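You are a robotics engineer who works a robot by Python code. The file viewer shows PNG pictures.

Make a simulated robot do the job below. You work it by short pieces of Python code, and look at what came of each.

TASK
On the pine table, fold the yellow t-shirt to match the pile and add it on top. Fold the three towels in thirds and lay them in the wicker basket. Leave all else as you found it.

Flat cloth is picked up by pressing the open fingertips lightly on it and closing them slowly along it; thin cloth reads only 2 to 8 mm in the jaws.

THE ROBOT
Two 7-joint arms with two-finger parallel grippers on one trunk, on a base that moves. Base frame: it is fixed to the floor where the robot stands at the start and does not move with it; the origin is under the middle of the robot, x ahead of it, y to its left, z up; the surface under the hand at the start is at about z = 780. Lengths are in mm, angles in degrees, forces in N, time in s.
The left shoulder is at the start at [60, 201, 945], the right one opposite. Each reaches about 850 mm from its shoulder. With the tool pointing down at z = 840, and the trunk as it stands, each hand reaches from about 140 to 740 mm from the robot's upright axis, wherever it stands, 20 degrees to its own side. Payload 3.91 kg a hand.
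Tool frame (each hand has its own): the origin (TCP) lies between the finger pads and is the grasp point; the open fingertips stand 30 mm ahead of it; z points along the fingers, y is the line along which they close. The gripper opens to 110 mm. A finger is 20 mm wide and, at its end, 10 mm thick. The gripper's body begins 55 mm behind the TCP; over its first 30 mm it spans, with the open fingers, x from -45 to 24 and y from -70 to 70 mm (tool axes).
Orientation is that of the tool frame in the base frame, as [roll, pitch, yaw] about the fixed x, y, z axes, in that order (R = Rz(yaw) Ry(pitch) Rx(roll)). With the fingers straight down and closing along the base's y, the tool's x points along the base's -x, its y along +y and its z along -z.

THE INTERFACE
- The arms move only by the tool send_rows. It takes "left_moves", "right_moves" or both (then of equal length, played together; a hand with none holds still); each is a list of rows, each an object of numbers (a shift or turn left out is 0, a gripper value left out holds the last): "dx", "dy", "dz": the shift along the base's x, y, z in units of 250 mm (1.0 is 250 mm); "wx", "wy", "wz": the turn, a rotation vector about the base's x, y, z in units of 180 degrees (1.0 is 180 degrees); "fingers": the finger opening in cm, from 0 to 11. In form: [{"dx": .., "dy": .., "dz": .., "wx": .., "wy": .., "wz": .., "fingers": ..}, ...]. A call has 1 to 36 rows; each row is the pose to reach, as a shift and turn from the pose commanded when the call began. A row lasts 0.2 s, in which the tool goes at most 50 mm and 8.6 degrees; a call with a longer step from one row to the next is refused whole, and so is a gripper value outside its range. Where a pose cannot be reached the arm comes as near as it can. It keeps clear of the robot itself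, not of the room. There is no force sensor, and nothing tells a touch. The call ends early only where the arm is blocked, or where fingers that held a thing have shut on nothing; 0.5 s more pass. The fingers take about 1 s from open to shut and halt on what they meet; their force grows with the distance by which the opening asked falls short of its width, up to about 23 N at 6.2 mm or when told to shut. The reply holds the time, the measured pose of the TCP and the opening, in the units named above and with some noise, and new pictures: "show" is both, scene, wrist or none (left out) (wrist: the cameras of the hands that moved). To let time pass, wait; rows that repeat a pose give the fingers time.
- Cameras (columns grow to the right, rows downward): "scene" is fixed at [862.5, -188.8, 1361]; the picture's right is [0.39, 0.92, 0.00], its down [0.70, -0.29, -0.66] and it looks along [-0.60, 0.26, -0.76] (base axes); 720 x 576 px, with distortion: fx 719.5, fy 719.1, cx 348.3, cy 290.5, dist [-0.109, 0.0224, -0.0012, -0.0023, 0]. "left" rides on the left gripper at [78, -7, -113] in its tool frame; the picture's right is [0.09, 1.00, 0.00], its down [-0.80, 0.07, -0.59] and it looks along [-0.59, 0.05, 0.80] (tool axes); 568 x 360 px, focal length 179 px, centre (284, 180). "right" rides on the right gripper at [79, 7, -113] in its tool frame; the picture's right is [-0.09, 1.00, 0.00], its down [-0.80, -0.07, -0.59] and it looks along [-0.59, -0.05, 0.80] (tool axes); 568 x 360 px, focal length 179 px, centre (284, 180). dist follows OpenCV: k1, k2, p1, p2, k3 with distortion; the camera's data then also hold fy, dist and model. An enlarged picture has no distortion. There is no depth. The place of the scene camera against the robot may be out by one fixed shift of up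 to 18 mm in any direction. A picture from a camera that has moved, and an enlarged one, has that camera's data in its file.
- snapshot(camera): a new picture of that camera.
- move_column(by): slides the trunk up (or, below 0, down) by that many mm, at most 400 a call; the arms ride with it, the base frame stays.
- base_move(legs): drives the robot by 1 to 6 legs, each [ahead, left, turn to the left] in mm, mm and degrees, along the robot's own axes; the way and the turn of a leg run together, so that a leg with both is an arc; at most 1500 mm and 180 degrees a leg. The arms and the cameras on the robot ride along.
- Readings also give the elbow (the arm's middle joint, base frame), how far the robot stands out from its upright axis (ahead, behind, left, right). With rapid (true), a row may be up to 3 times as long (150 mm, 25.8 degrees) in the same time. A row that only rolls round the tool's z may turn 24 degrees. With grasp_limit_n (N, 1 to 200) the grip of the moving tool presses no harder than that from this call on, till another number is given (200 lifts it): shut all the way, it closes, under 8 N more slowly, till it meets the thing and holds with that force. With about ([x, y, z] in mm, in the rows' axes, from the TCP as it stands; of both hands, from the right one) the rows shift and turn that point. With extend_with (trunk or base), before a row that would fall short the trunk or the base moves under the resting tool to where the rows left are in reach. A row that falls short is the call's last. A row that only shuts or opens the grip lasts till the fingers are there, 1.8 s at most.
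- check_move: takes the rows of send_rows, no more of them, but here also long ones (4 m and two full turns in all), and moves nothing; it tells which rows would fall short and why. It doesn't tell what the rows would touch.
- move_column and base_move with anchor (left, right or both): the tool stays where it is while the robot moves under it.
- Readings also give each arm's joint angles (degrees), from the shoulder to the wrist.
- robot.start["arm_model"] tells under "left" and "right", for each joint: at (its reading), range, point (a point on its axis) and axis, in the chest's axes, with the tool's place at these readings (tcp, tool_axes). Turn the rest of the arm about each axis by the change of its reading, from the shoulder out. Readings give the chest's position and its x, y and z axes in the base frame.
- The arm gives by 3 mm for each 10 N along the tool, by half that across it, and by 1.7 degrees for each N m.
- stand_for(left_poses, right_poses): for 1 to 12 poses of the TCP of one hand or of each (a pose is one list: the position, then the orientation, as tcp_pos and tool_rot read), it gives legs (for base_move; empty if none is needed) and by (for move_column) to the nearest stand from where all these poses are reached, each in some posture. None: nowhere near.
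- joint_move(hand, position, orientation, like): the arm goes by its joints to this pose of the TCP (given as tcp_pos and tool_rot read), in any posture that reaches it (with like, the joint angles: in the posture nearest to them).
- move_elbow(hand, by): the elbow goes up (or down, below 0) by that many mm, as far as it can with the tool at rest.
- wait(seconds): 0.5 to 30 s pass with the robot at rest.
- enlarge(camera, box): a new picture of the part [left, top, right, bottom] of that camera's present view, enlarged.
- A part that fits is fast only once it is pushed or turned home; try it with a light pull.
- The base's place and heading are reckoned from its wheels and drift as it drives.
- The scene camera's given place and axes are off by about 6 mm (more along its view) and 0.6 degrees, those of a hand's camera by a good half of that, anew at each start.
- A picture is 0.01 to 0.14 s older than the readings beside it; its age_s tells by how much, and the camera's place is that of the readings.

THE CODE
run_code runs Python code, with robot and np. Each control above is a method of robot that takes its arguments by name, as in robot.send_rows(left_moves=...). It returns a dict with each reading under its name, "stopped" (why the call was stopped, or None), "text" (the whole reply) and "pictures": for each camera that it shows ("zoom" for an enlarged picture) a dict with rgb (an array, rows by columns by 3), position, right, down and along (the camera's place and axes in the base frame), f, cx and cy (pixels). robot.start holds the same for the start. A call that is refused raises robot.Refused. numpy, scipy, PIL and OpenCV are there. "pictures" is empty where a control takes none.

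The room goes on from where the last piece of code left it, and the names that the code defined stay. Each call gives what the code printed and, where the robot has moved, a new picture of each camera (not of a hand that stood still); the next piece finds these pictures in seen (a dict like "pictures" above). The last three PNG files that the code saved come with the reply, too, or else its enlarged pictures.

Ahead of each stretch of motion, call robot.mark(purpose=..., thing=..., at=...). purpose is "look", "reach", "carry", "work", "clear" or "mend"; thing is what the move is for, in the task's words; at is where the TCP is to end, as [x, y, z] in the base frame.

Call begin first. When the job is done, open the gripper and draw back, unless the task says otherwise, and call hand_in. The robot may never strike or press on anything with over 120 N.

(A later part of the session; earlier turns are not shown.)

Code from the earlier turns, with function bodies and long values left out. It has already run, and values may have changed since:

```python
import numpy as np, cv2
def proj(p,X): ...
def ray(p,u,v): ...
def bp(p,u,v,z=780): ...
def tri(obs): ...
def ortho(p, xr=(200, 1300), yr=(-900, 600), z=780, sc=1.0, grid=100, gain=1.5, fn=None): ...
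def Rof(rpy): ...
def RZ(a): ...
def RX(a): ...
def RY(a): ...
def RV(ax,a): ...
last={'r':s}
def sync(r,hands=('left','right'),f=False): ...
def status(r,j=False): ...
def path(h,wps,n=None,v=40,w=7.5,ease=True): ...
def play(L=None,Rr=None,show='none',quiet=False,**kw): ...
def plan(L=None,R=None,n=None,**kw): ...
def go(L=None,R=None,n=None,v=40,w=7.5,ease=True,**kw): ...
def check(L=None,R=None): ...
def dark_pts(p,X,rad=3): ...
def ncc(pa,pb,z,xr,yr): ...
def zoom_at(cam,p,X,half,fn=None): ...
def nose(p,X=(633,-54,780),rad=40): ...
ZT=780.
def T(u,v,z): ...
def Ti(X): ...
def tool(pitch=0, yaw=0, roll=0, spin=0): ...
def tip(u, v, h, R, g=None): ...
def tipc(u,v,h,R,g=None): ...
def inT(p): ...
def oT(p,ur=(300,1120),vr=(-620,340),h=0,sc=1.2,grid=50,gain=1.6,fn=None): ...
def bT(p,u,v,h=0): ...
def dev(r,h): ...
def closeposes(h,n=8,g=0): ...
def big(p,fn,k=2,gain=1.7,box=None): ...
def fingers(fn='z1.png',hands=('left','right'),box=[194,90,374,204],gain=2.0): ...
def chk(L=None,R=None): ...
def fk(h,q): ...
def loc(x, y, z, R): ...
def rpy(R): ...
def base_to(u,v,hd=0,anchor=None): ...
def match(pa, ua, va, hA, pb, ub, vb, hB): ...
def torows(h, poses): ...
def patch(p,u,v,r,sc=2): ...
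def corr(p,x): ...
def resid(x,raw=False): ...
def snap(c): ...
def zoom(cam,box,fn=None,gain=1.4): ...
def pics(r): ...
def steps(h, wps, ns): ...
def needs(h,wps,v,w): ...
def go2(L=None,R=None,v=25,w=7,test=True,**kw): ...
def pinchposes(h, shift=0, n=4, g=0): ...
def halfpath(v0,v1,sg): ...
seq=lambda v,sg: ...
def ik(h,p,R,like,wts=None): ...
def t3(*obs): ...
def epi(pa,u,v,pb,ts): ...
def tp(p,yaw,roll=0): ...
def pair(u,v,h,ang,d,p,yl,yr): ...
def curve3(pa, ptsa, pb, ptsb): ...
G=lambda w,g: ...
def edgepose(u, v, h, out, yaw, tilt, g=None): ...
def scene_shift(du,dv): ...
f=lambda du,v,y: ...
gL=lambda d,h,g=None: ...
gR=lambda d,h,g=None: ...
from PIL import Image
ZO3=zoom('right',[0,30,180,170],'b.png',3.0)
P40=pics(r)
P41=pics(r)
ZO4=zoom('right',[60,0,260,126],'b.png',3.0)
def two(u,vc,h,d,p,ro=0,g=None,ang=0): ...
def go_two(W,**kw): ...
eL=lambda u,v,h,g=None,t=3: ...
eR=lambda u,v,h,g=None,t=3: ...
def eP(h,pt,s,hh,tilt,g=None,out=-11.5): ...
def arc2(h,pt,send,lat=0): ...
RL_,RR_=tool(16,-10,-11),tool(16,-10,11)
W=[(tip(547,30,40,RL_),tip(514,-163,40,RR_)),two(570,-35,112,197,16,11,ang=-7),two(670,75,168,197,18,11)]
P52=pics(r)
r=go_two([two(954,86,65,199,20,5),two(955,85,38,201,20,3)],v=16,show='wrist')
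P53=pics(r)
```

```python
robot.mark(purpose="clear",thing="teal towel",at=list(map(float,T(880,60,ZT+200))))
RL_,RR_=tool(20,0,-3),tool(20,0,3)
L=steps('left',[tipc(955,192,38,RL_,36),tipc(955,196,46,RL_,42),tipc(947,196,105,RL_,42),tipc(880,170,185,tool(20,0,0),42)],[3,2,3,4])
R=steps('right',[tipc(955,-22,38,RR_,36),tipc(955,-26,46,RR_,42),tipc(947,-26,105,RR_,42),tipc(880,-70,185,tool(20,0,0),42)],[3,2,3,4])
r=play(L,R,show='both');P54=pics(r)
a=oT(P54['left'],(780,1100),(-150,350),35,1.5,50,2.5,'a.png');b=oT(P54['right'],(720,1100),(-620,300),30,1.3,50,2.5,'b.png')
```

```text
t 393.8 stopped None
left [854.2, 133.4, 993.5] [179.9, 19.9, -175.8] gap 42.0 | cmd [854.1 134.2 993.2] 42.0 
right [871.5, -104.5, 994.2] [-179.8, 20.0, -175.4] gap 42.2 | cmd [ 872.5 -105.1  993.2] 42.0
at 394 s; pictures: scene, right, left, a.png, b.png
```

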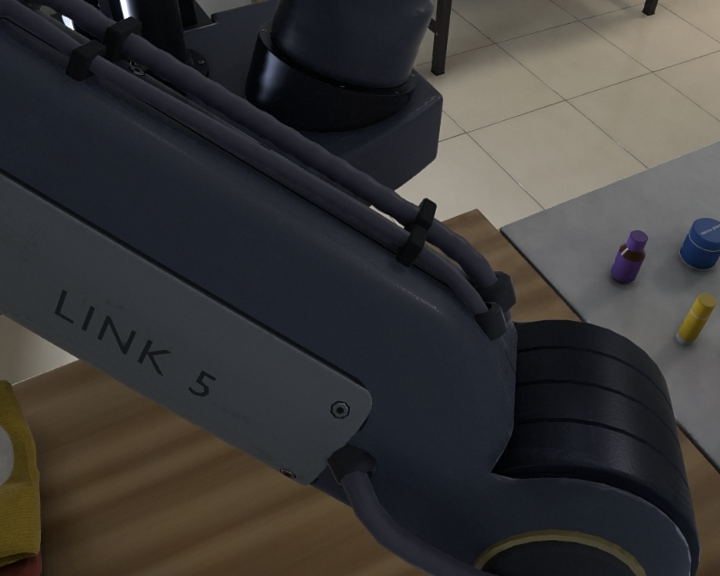

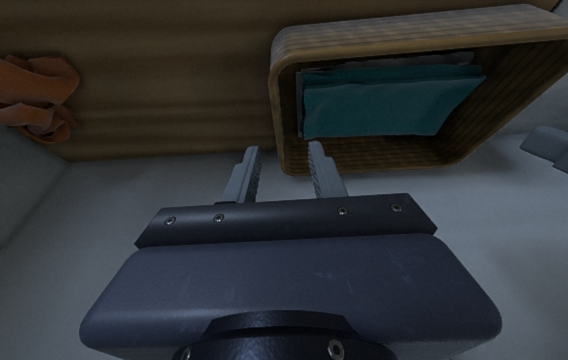

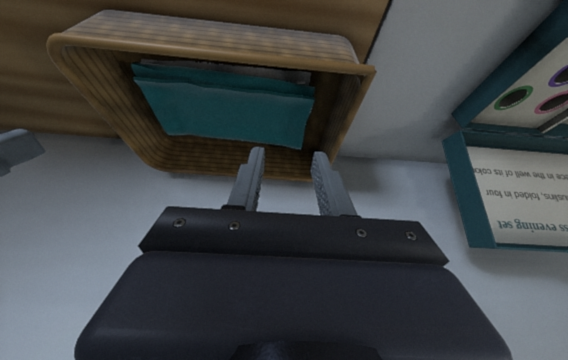

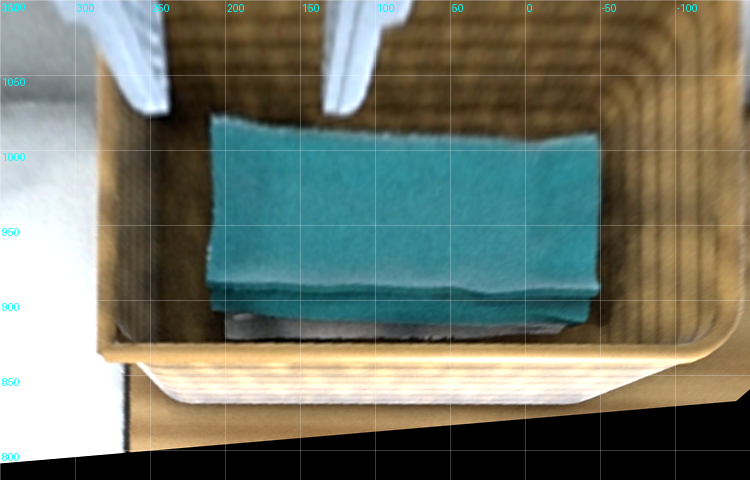

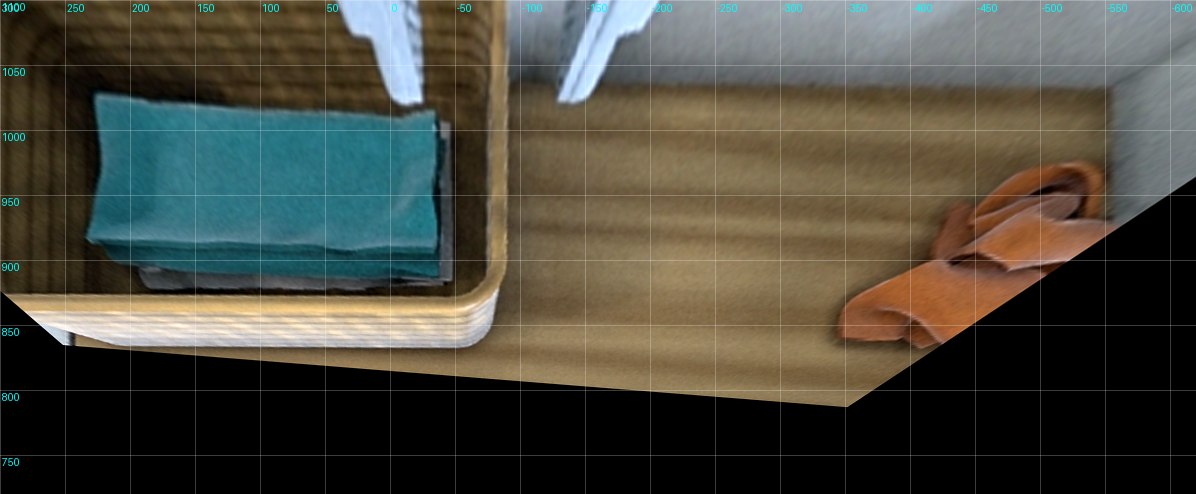

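```python
big(ZO4,'a.png',2,2.6);big(ZO3,'b.png',2,2.6)
big(P40['right'],'c.png',3.5,3.0,[0,0,300,200])
for p_ in (ZO3,ZO4,P40['right'],P41['right']): print((Ti(p_['position'])-[0,0,ZT]).round())
```

```text
[ 768. -186.  286.]
[ 692. -347.  323.]
[ 842. -402.  144.]
[ 838. -387.  103.]
at 394 s; pictures: a.png, b.png, c.png
```

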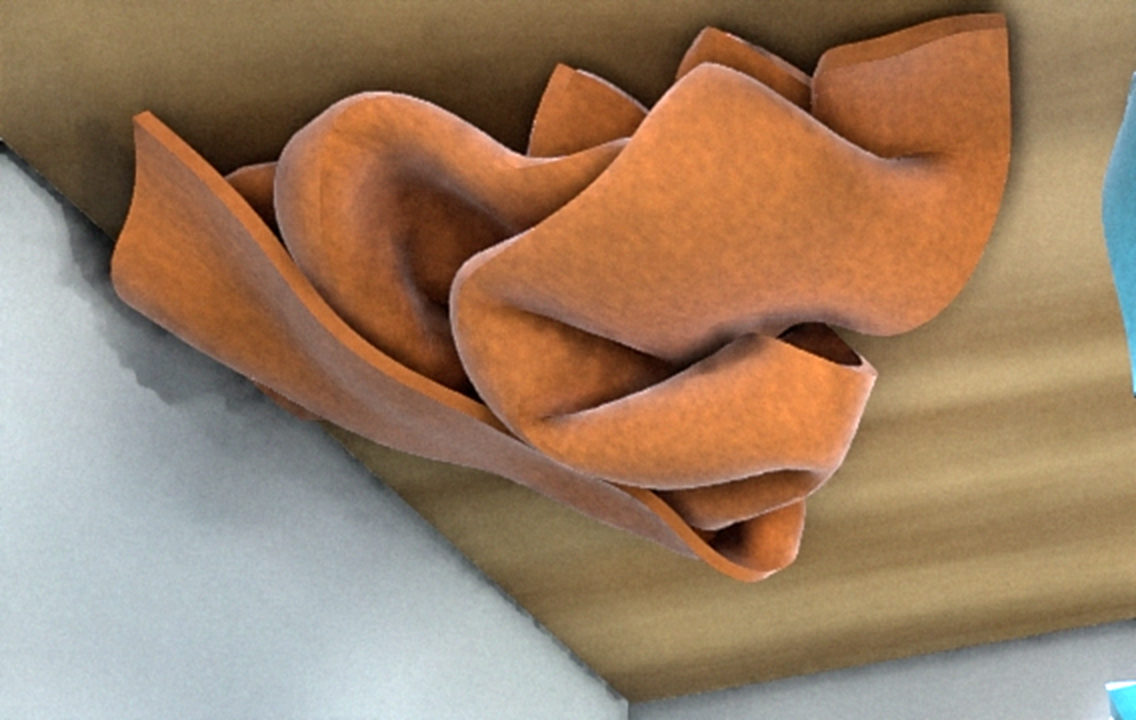

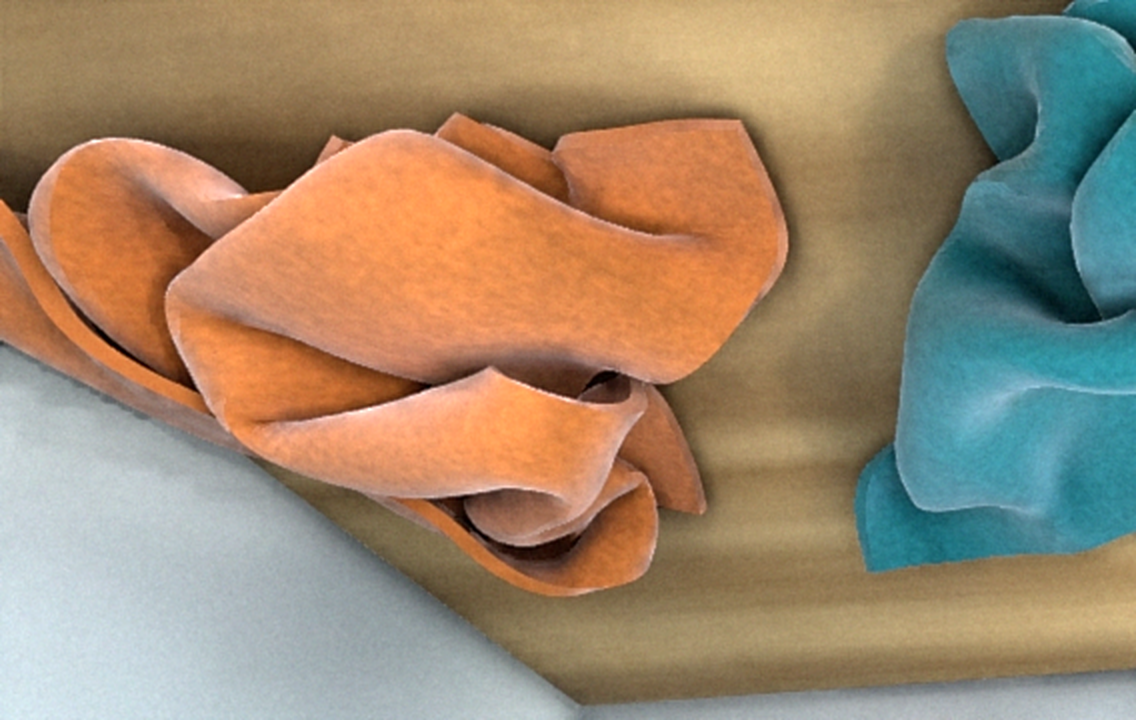

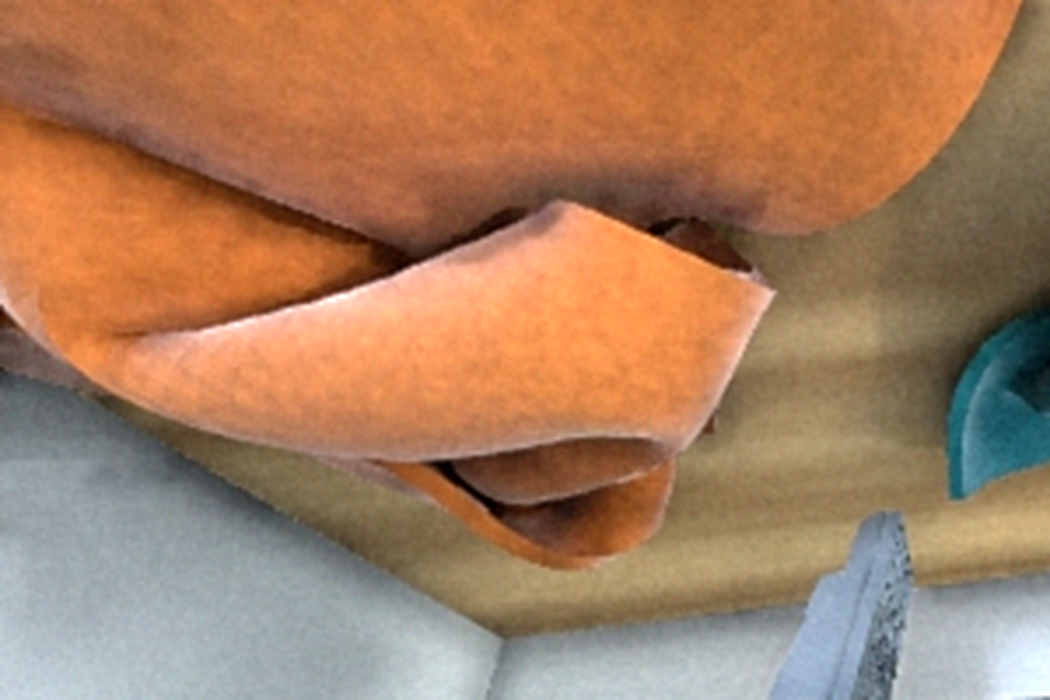

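```python
robot.mark(purpose="reach",thing="orange towel",at=list(map(float,T(850,-370,ZT+40))))
r=base_to(234,-190)
ZO5=zoom('right',[10,20,200,160],'a.png',2.6)
r=go2([tipc(840,-230,150,tool(20,0,-15),50)],[tipc(850,-440,150,tool(16,0,-10),42)],v=28,show='wrist');status(r,True);P55=pics(r)
ZO6=zoom('right',[130,20,380,180],'b.png',2.6);ZO7=zoom('left',[60,20,310,180],'c.png',2.6)
for p_ in (ZO5,ZO6,ZO7): print((Ti(p_['position'])-[0,0,ZT]).round())
```

```text
base [245.4, -273.1, 4.0] T [ 231.6 -189.4    0. ] stopped None stands out [650.0, 290.0, 290.0, 300.0]
t 398.5 stopped None
left [843.9, -260.0, 956.3] [-164.5, 19.3, -170.5] gap 50.0 | cmd [ 844.4 -260.4  957.2] 50.0 
right [873.0, -471.2, 957.8] [-169.7, 15.8, -172.9] gap 42.2 | cmd [ 872.6 -471.1  958.4] 42.0 
t 398.5 stopped None
left [843.9, -260.0, 956.3] [-164.5, 19.3, -170.5] gap 50.0 | cmd [ 844.4 -260.4  957.2] 50.0 ('J', [-29.4, 59.5, -14.8, 79.9, 0.0, 24.7, 22.9], 'E', [550.0, -126.0, 1349.0])
right [873.0, -471.2, 957.8] [-169.7, 15.8, -172.9] gap 42.2 | cmd [ 872.6 -471.1  958.4] 42.0 ('J', [9.4, 50.3, 15.2, 81.5, -60.4, 47.2, 36.3], 'E', [583.0, -566.0, 1327.0])
[ 751. -222.  295.]
[ 736. -412.  264.]
[ 716. -210.  252.]
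at 399 s; pictures: scene, right, left, a.png, b.png, c.png
```

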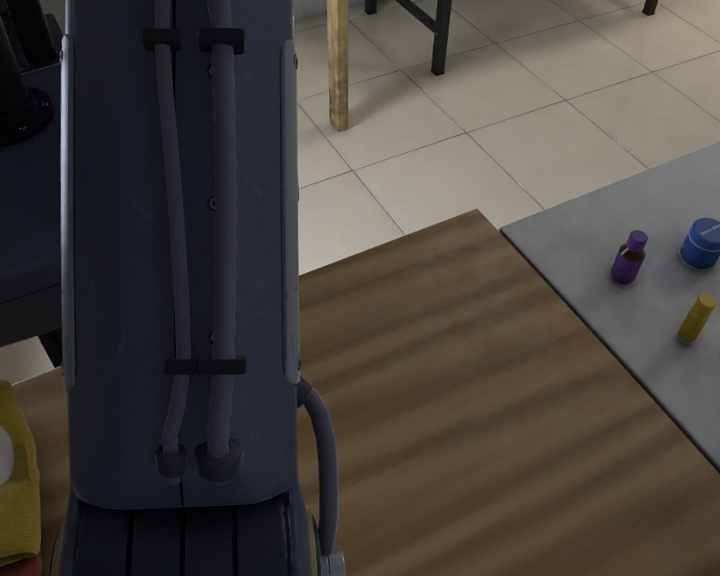

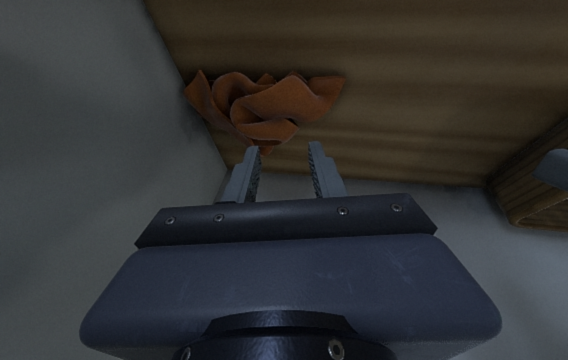

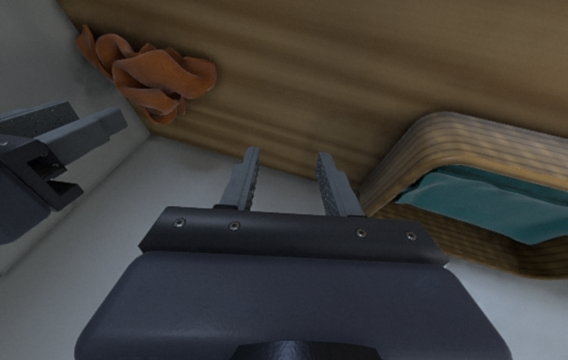

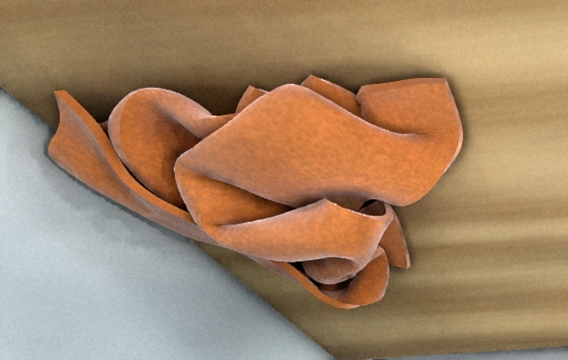

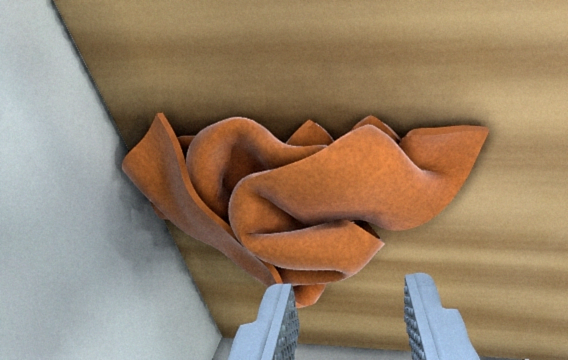

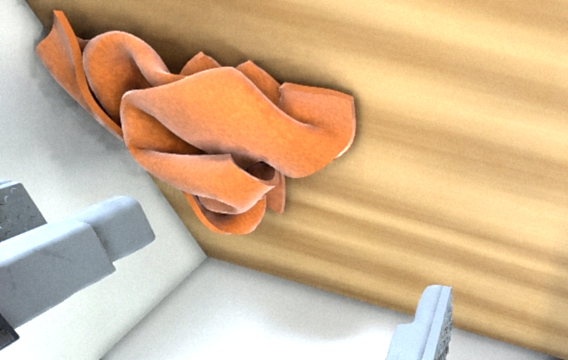

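```python
ZA1=zoom('right',[175,55,275,118],'a.png',2.8);ZA2=zoom('right',[255,55,355,118],'b.png',2.8);ZA3=zoom('left',[95,15,225,97],'c.png',2.4)
print('A',t3((ZO6,489,127),(ZO7,354,96)),t3((ZO6,489,127),(ZO5,446,79)))
print('B',t3((ZO6,161,113),(ZO7,58,10)),t3((ZO6,161,113),(ZO5,58,91)))
print('B2',t3((ZO6,122,165),(ZO7,36,48)))
print('A-edge1',t3((ZO6,412,130),(ZO7,284,84)))
print('E1',t3((ZO6,370,115),(ZO7,249,61)),'E2',t3((ZO6,310,121),(ZO7,202,52)))
print('top',t3((ZO6,368,125),(ZO7,230,67)))
print('C',t3((ZO5,409,268),(ZO7,283,213)))
print('wall',bT(ZO6,60,15),bT(ZO6,110,125),bT(ZO6,224,338),bT(ZO7,206,256))
print(last['r']['stands out'],Ti(last['r']['right_elbow']))
```

```text
A (array([ 847.8, -376.3,    2. ]), [0.5, 0.5]) (array([ 847.6, -376.4,    3.5]), [0.1, 0.1])
B (array([ 832.2, -575.7,   11.3]), [0.3, 0.3]) (array([ 831.9, -574.8,   12.6]), [0.2, 0.2])
B2 (array([ 861.2, -618.6,   14.3]), [2.1, 2.1])
A-edge1 (array([ 846. , -420.9,    9.5]), [0.0, 0.0])
E1 (array([ 839.3, -446.2,    4.6]), [0.1, 0.1]) E2 (array([ 842.5, -484.1,    1.8]), [0.5, 0.5])
top (array([ 836.9, -445.1,   22.5]), [0.4, 0.4])
C (array([ 967.8, -480.8,   -1.2]), [0.7, 0.7])
wall [ 785.6 -619.8  780. ] [ 843.4 -624.   780. ] [1065.6 -619.   780. ] [1064.7 -618.4  780. ]
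[640.0, 290.0, 300.0, 390.0] [ 545.6841255  -507.35967043 1327.        ]
at 399 s; pictures: a.png, b.png, c.png
```

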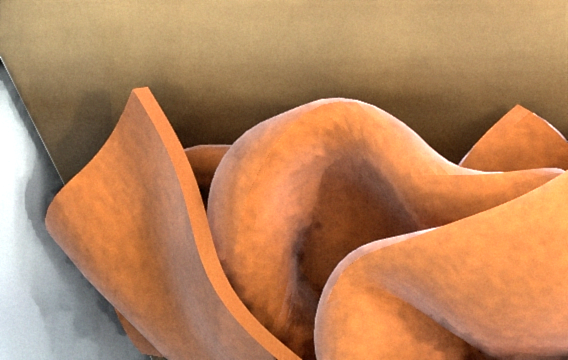

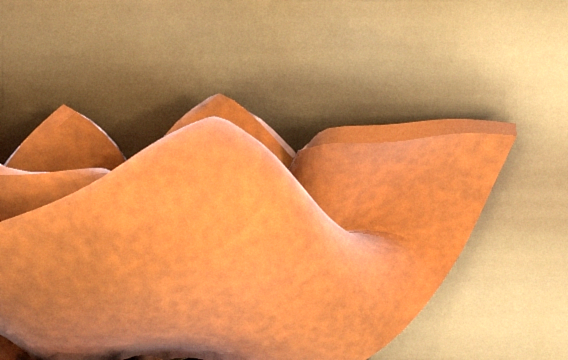

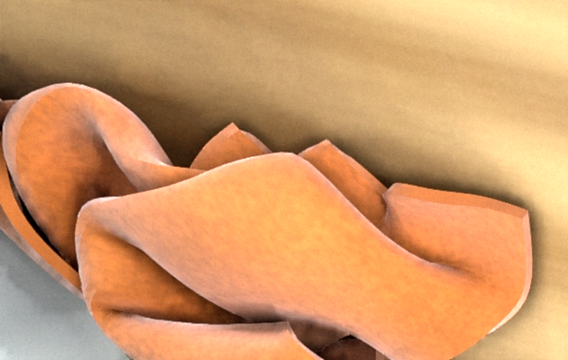

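```python
RL_=tool(15,0,-5)
r=go2([tip(855,-340,90,tool(17,0,-8),44),tip(862,-388,40,RL_,44)],[tipc(790,-490,220,tool(20,0,-12),42),tipc(770,-500,240,tool(22,0,-12),42)],v=24,show='wrist');status(r,True);P56=pics(r)
print(r['stands out'],Ti(r['right_elbow']))
zl=zoom('left',[164,30,404,190],'a.png',2.6)
b=oT(zl,(800,960),(-480,-320),5,4,20,2.6,'b.png')
```

```text
t 400.8 stopped None
left [881.3, -420.7, 850.2] [-174.9, 14.8, -174.0] gap 44.0 | cmd [ 881.3 -420.8  850.9] 44.0 
right [794.7, -536.9, 1046.9] [-167.1, 21.4, -170.8] gap 42.2 | cmd [ 794.4 -536.5 1047.2] 42.0 
t 400.8 stopped None
left [881.3, -420.7, 850.2] [-174.9, 14.8, -174.0] gap 44.0 | cmd [ 881.3 -420.8  850.9] 44.0 ('J', [-36.2, 99.8, -21.0, 21.8, -0.5, 55.7, 39.4], 'E', [574.0, -253.0, 1153.0])
right [794.7, -536.9, 1046.9] [-167.1, 21.4, -170.8] gap 42.2 | cmd [ 794.4 -536.5 1047.2] 42.0 ('J', [16.4, 26.6, 16.9, 102.8, -61.2, 41.5, 34.7], 'E', [474.0, -603.0, 1409.1])
[650.0, 290.0, 300.0, 420.0] [ 434.16677146 -535.8882482  1409.1       ]
at 401 s; pictures: scene, right, left, a.png, b.png
```

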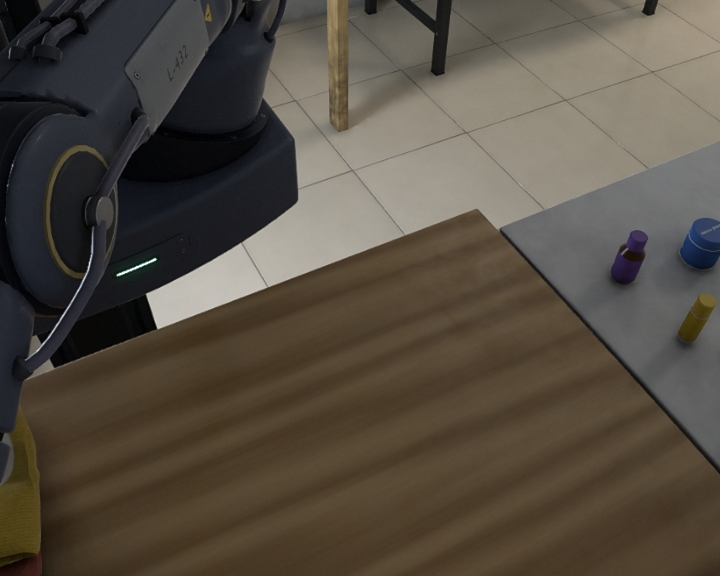

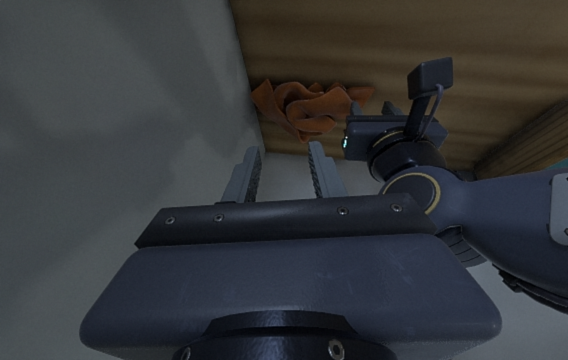

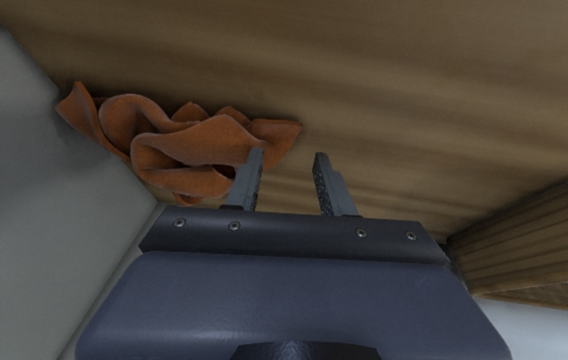

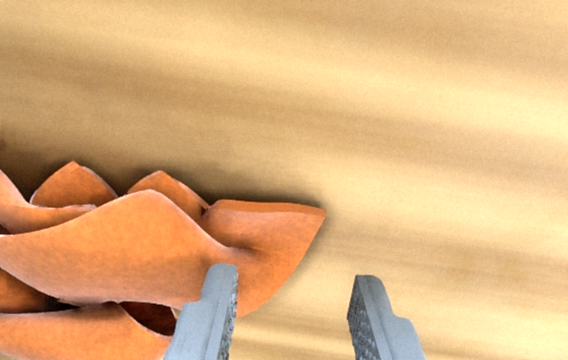

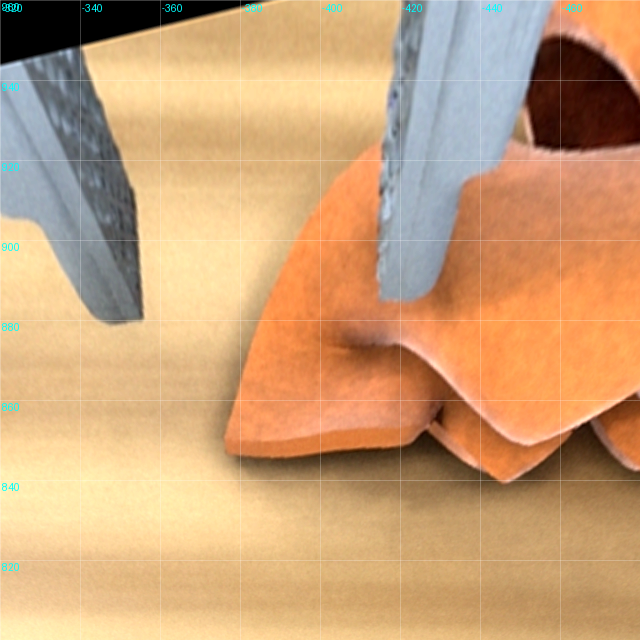

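```python
RL_=tool(22,0,-6)
r=go2([tip(860,-387,14,RL_,40),tip(860,-387,1.6,RL_,40)],None,v=14);print(dev(r,'left'))
r=play(pinchposes('left',-11,4),None,show='wrist');fingers('z1.png',('left',));status(r,True)
```

```text
t 401.7 stopped None
left [874.8, -420.0, 813.9] [-173.9, 21.7, -173.1] gap 40.0 | cmd [ 875.7 -419.8  812.2] 40.0 
right [794.7, -536.1, 1047.1] [-167.1, 21.4, -170.8] gap 42.2 | cmd [ 794.4 -536.5 1047.2] 42.0 
[-0.9 -0.2  1.7]
t 402.8 stopped None
left [876.3, -430.4, 814.0] [-173.7, 21.9, -173.2] gap 3.0 | cmd [ 876.6 -430.8  813.4] 0.0 
right [795.1, -536.3, 1046.9] [-167.1, 21.3, -170.8] gap 42.2 | cmd [ 794.4 -536.5 1047.2] 42.0 
t 402.8 stopped None
left [876.3, -430.4, 814.0] [-173.7, 21.9, -173.2] gap 3.0 | cmd [ 876.6 -430.8  813.4] 0.0 ('J', [-39.6, 101.1, -24.4, 30.2, -2.4, 41.4, 45.3], 'E', [562.0, -271.0, 1151.0])
right [795.1, -536.3, 1046.9] [-167.1, 21.3, -170.8] gap 42.2 | cmd [ 794.4 -536.5 1047.2] 42.0 ('J', [16.4, 26.8, 16.9, 102.6, -61.1, 41.6, 34.6], 'E', [475.0, -603.0, 1408.0])
at 403 s; pictures: scene, left, z1.png
```

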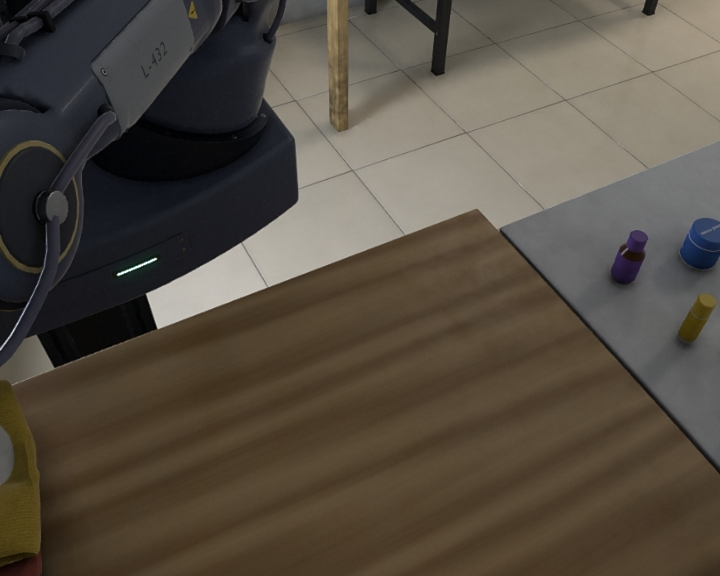

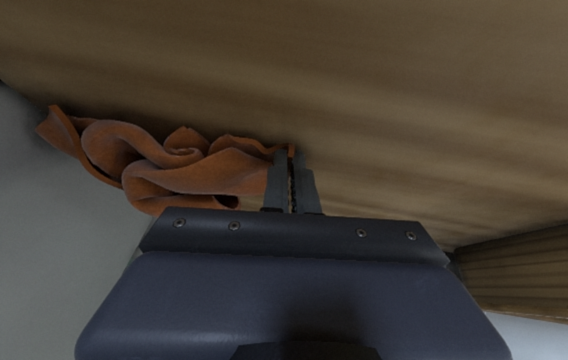

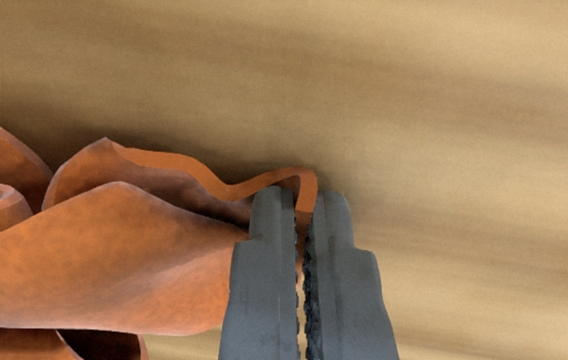

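```python
robot.mark(purpose="carry",thing="orange towel",at=list(map(float,T(770,-140,ZT+120))))
r=go2([tipc(855,-380,18,RL_),tipc(810,-260,30,tool(22,0,-6)),tipc(770,-140,90,tool(22,0,-6))],
      [tipc(775,-490,235,tool(22,0,-8),42),tipc(790,-440,205,tool(20,0,0),42),tipc(800,-400,175,tool(18,0,6),42)],v=22,show='wrist');status(r,True);P57=pics(r)
print(r['stands out'],Ti(r['right_elbow']))
a=oT(P57['right'],(650,1060),(-620,-80),15,2,50,2.6,'a.png');b=oT(P57['left'],(650,1060),(-620,-80),15,2,50,2.6,'b.png')
```

```text
t 406.3 stopped None
left [766.2, -179.5, 897.0] [-173.7, 21.7, -173.2] gap 3.0 | cmd [ 767.  -180.5  897.7] 0.0 
right [820.4, -442.5, 983.1] [173.6, 18.1, -177.8] gap 42.2 | cmd [ 819.3 -443.1  983.4] 42.0 
t 406.3 stopped None
left [766.2, -179.5, 897.0] [-173.7, 21.7, -173.2] gap 3.0 | cmd [ 767.  -180.5  897.7] 0.0 ('J', [-32.0, 57.8, -23.4, 101.9, -9.3, 6.4, 28.7], 'E', [539.0, -132.0, 1361.0])
right [820.4, -442.5, 983.1] [173.6, 18.1, -177.8] gap 42.2 | cmd [ 819.3 -443.1  983.4] 42.0 ('J', [17.1, 40.7, 21.9, 95.4, -49.1, 36.0, 33.1], 'E', [540.0, -604.0, 1358.0])
[590.0, 290.0, 300.0, 430.0] [ 499.89553408 -541.94875681 1358.        ]
at 407 s; pictures: scene, right, left, a.png, b.png
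```

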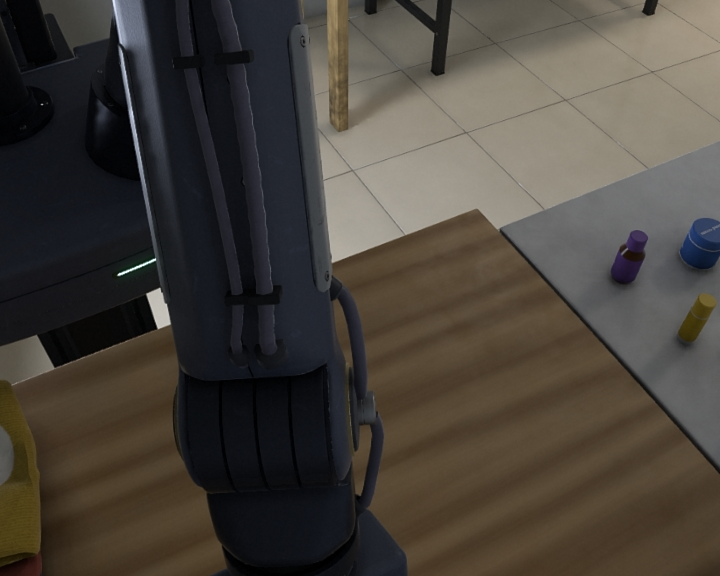

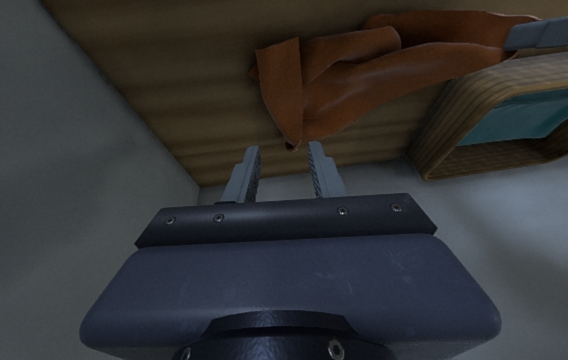

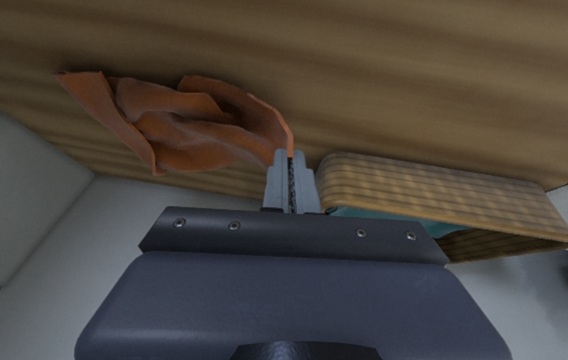

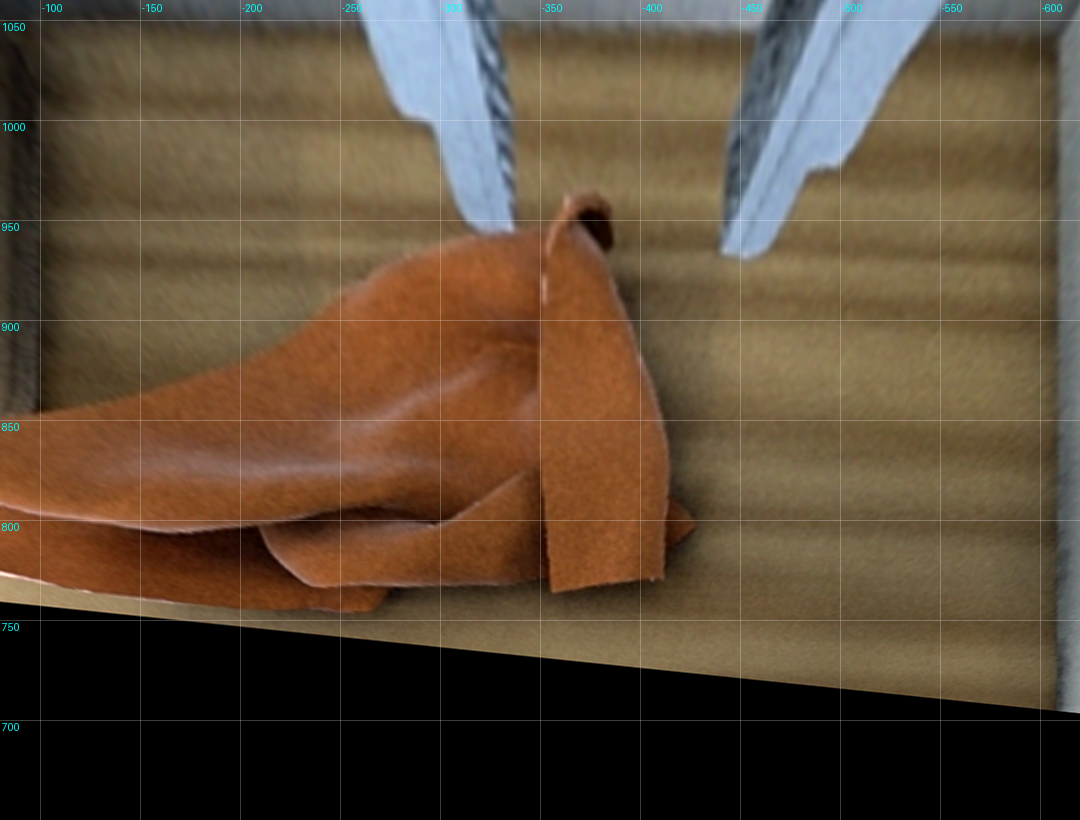

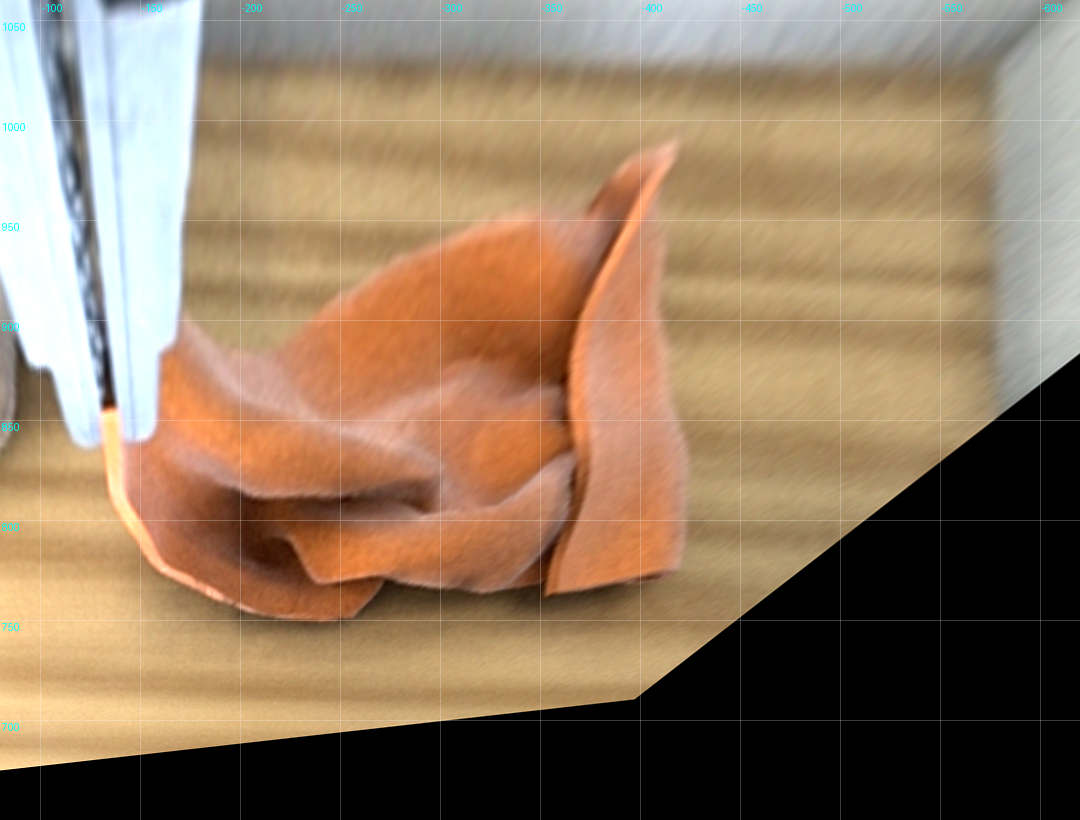

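```python
ZB1=zoom('right',[230,0,470,160],'a.png',2.8);ZB2=zoom('left',[45,40,305,190],'b.png',2.6)
big(ZB1,'a.png',2,2.8);big(ZB2,'b.png',2,2.6)
ZB3=zoom('right',[235,25,335,88],None);ZB4=zoom('right',[250,105,350,168],None);ZB5=zoom('left',[120,130,220,193],None);ZB6=zoom('left',[150,60,250,123],None)
g_=lambda p:np.clip(p['rgb']*2.8,0,255).astype(np.uint8)
Image.fromarray(np.vstack([np.hstack([g_(ZB3),g_(ZB4)]),np.hstack([g_(ZB5),g_(ZB6)])])).save('c.png')
```

```text
at 407 s; pictures: a.png, b.png, c.png
```

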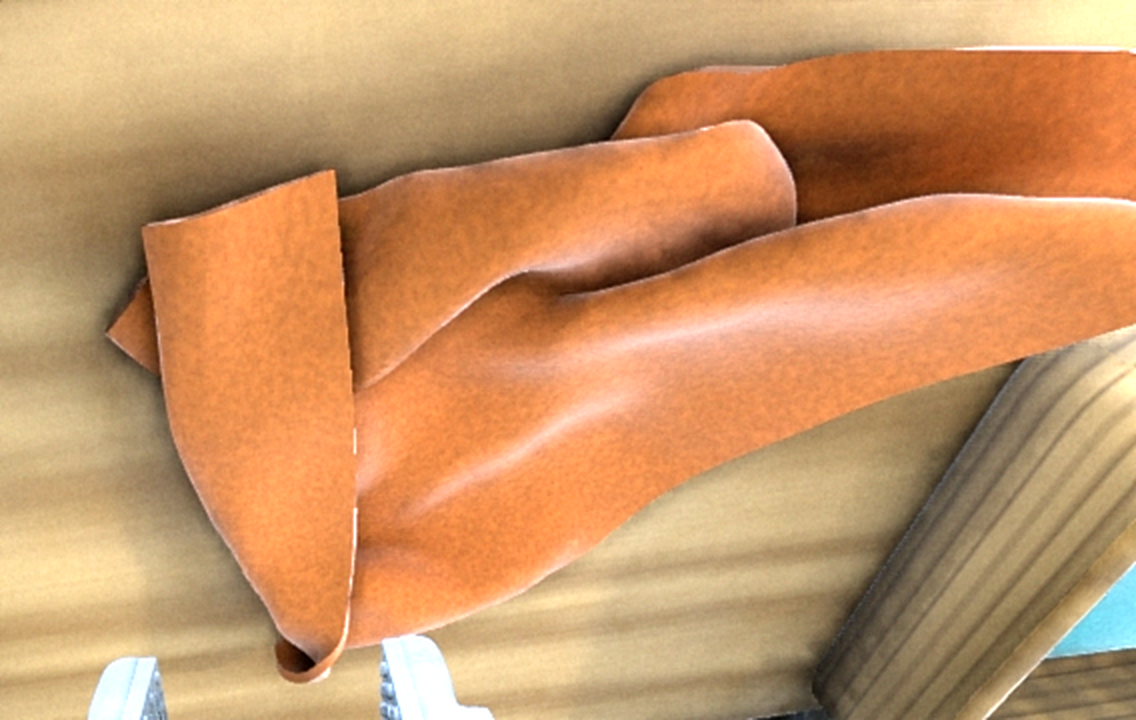

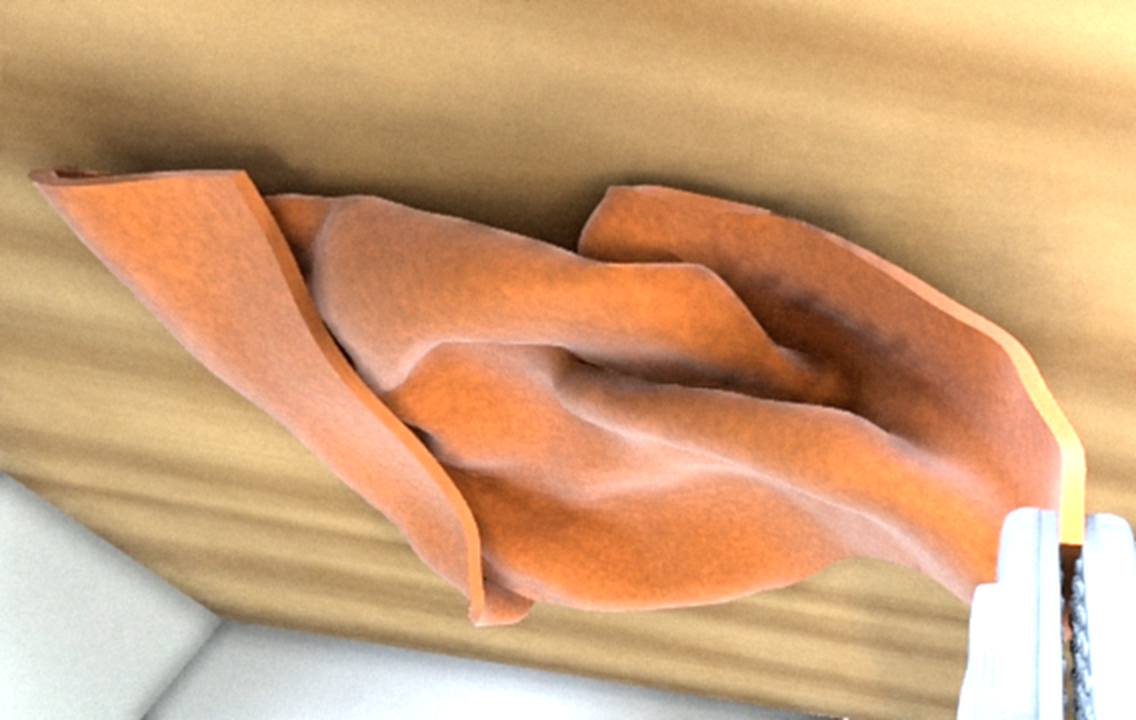

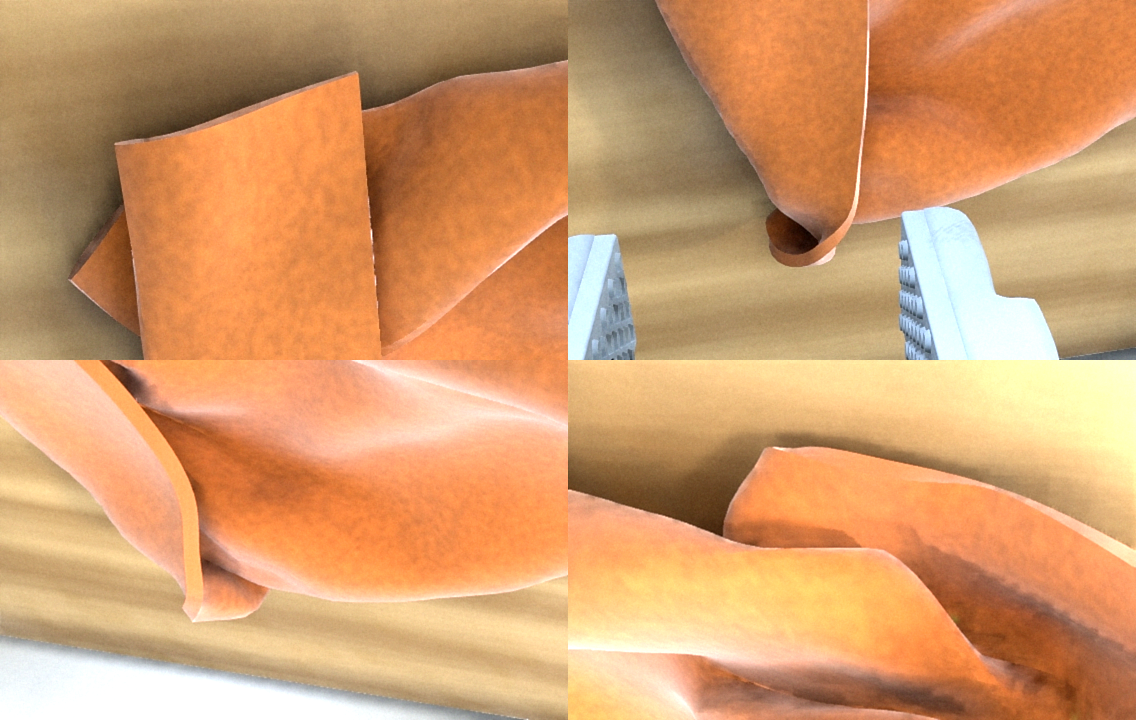

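```python
print('B',t3((ZB1,334/2,171/2),(ZB2,245/2,172/2)))
print('Bfold',t3((ZB1,143/2,227/2),(ZB2,30/2,176/2)))
print('edge of B',curve3(ZB2,[(270/2,220/2),(310/2,305/2),(360/2,378/2),(430/2,450/2)],ZB1,[(334/2,171/2),(345/2,300/2),(356/2,430/2),(355/2,540/2)]).round())
print('near edge',curve3(ZB2,[(200/2,172/2),(140/2,175/2),(80/2,180/2)],ZB1,[(334/2,171/2),(270/2,188/2),(200/2,213/2),(143/2,227/2)]).round())
print('under',t3((ZB1,415/2,172/2),(ZB2,352/2,196/2)), t3((ZB1,748/2,121/2),(ZB2,705/2,265/2)))
print('D',bT(ZB1,106/2,334/2,4),bT(ZB1,146/2,278/2,4),bT(ZB1,160/2,374/2,4))
for p_ in (ZB1,ZB2): print((Ti(p_['position'])-[0,0,ZT]).round())
```

```text
B (array([ 765.1, -354.9,   13.1]), [0.5, 0.5])
Bfold (array([ 770.3, -410.4,   19.7]), [0.2, 0.2])
edge of B [[ 775. -354.   16.]
 [ 795. -354.   23.]
 [ 817. -352.   27.]
 [ 847. -350.   25.]]
near edge [[ 768. -370.   11.]
 [ 768. -383.   16.]
 [ 768. -393.   22.]]
under (array([ 768.7, -331. ,   11.1]), [0.7, 0.7]) (array([ 767.2, -236.7,   17.2]), [0.2, 0.2])
D [ 802.9 -429.   784. ] [ 788.6 -412.8  784. ] [ 817.9 -414.1  784. ]
[ 682. -403.  288.]
[ 642. -137.  190.]
at 407 s; pictures: none, as the robot has not moved
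```

```python
robot.mark(purpose="carry",thing="orange towel",at=list(map(float,T(660,30,ZT+250))))
r=base_to(140,-35);status(r,True)
P58={k:snap(k) for k in ('left','right','scene')}
a=oT(P58['right'],(550,950),(-400,100),15,2,50,2.6,'a.png')
```

```text
base [141.1, -123.7, 4.7] T [139.  -32.5   0. ] stopped None stands out [580.0, 290.0, 300.0, 430.0]
t 408.6 stopped None
left [660.3, -28.0, 897.2] [-173.7, 21.7, -172.9] gap 3.0 | cmd [660.3 -28.  897.2] 0.0 ('J', [-32.1, 57.9, -23.4, 101.9, -9.2, 6.4, 28.7], 'E', [433.0, 18.0, 1361.0])
right [715.2, -290.0, 983.5] [173.6, 18.1, -177.4] gap 42.2 | cmd [ 715.2 -290.   983.5] 42.0 ('J', [17.1, 40.6, 21.8, 95.6, -49.1, 35.9, 33.2], 'E', [436.0, -453.0, 1359.0])
at 409 s; pictures: scene, right, left, a.png
```

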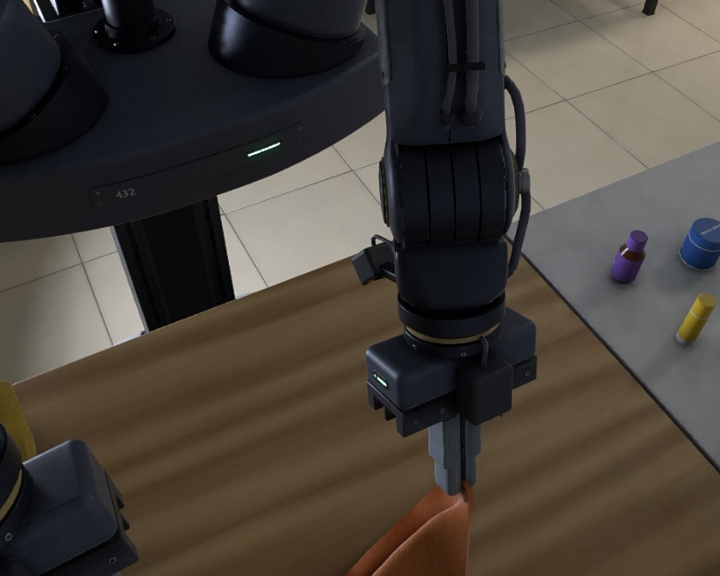

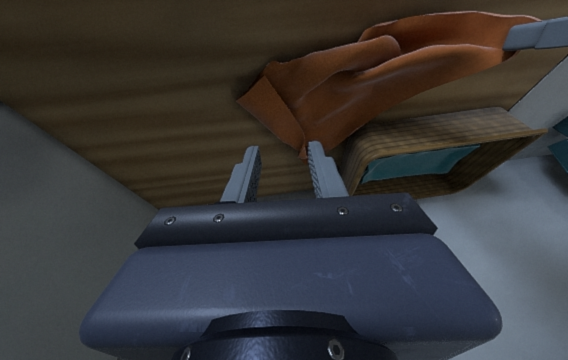

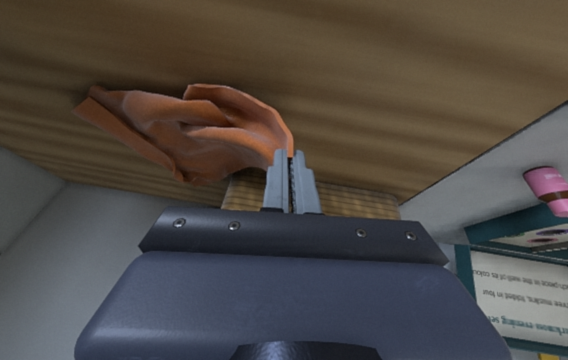

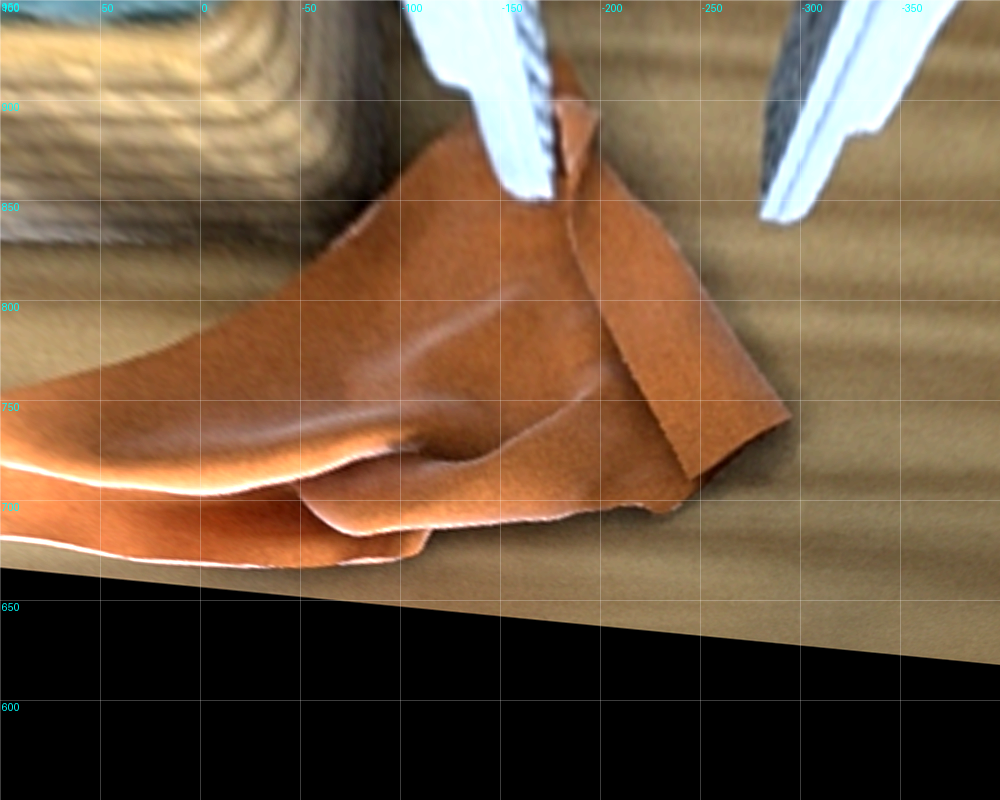

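```python
ZC1=zoom('right',[215,20,435,170],None);ZC2=zoom('left',[60,60,280,200],None)
big(ZC1,'a.png',2,2.8);big(ZC2,'b.png',2,2.6)
ZC3=zoom('right',[225,45,325,108],None);ZC4=zoom('left',[60,70,160,133],None);ZC5=zoom('right',[260,115,360,178],None);ZC6=zoom('left',[140,140,240,203],None)
Image.fromarray(np.vstack([np.hstack([g_(ZC3),g_(ZC4)]),np.hstack([g_(ZC5),g_(ZC6)])])).save('c.png')
```

```text
at 409 s; pictures: a.png, b.png, c.png
```

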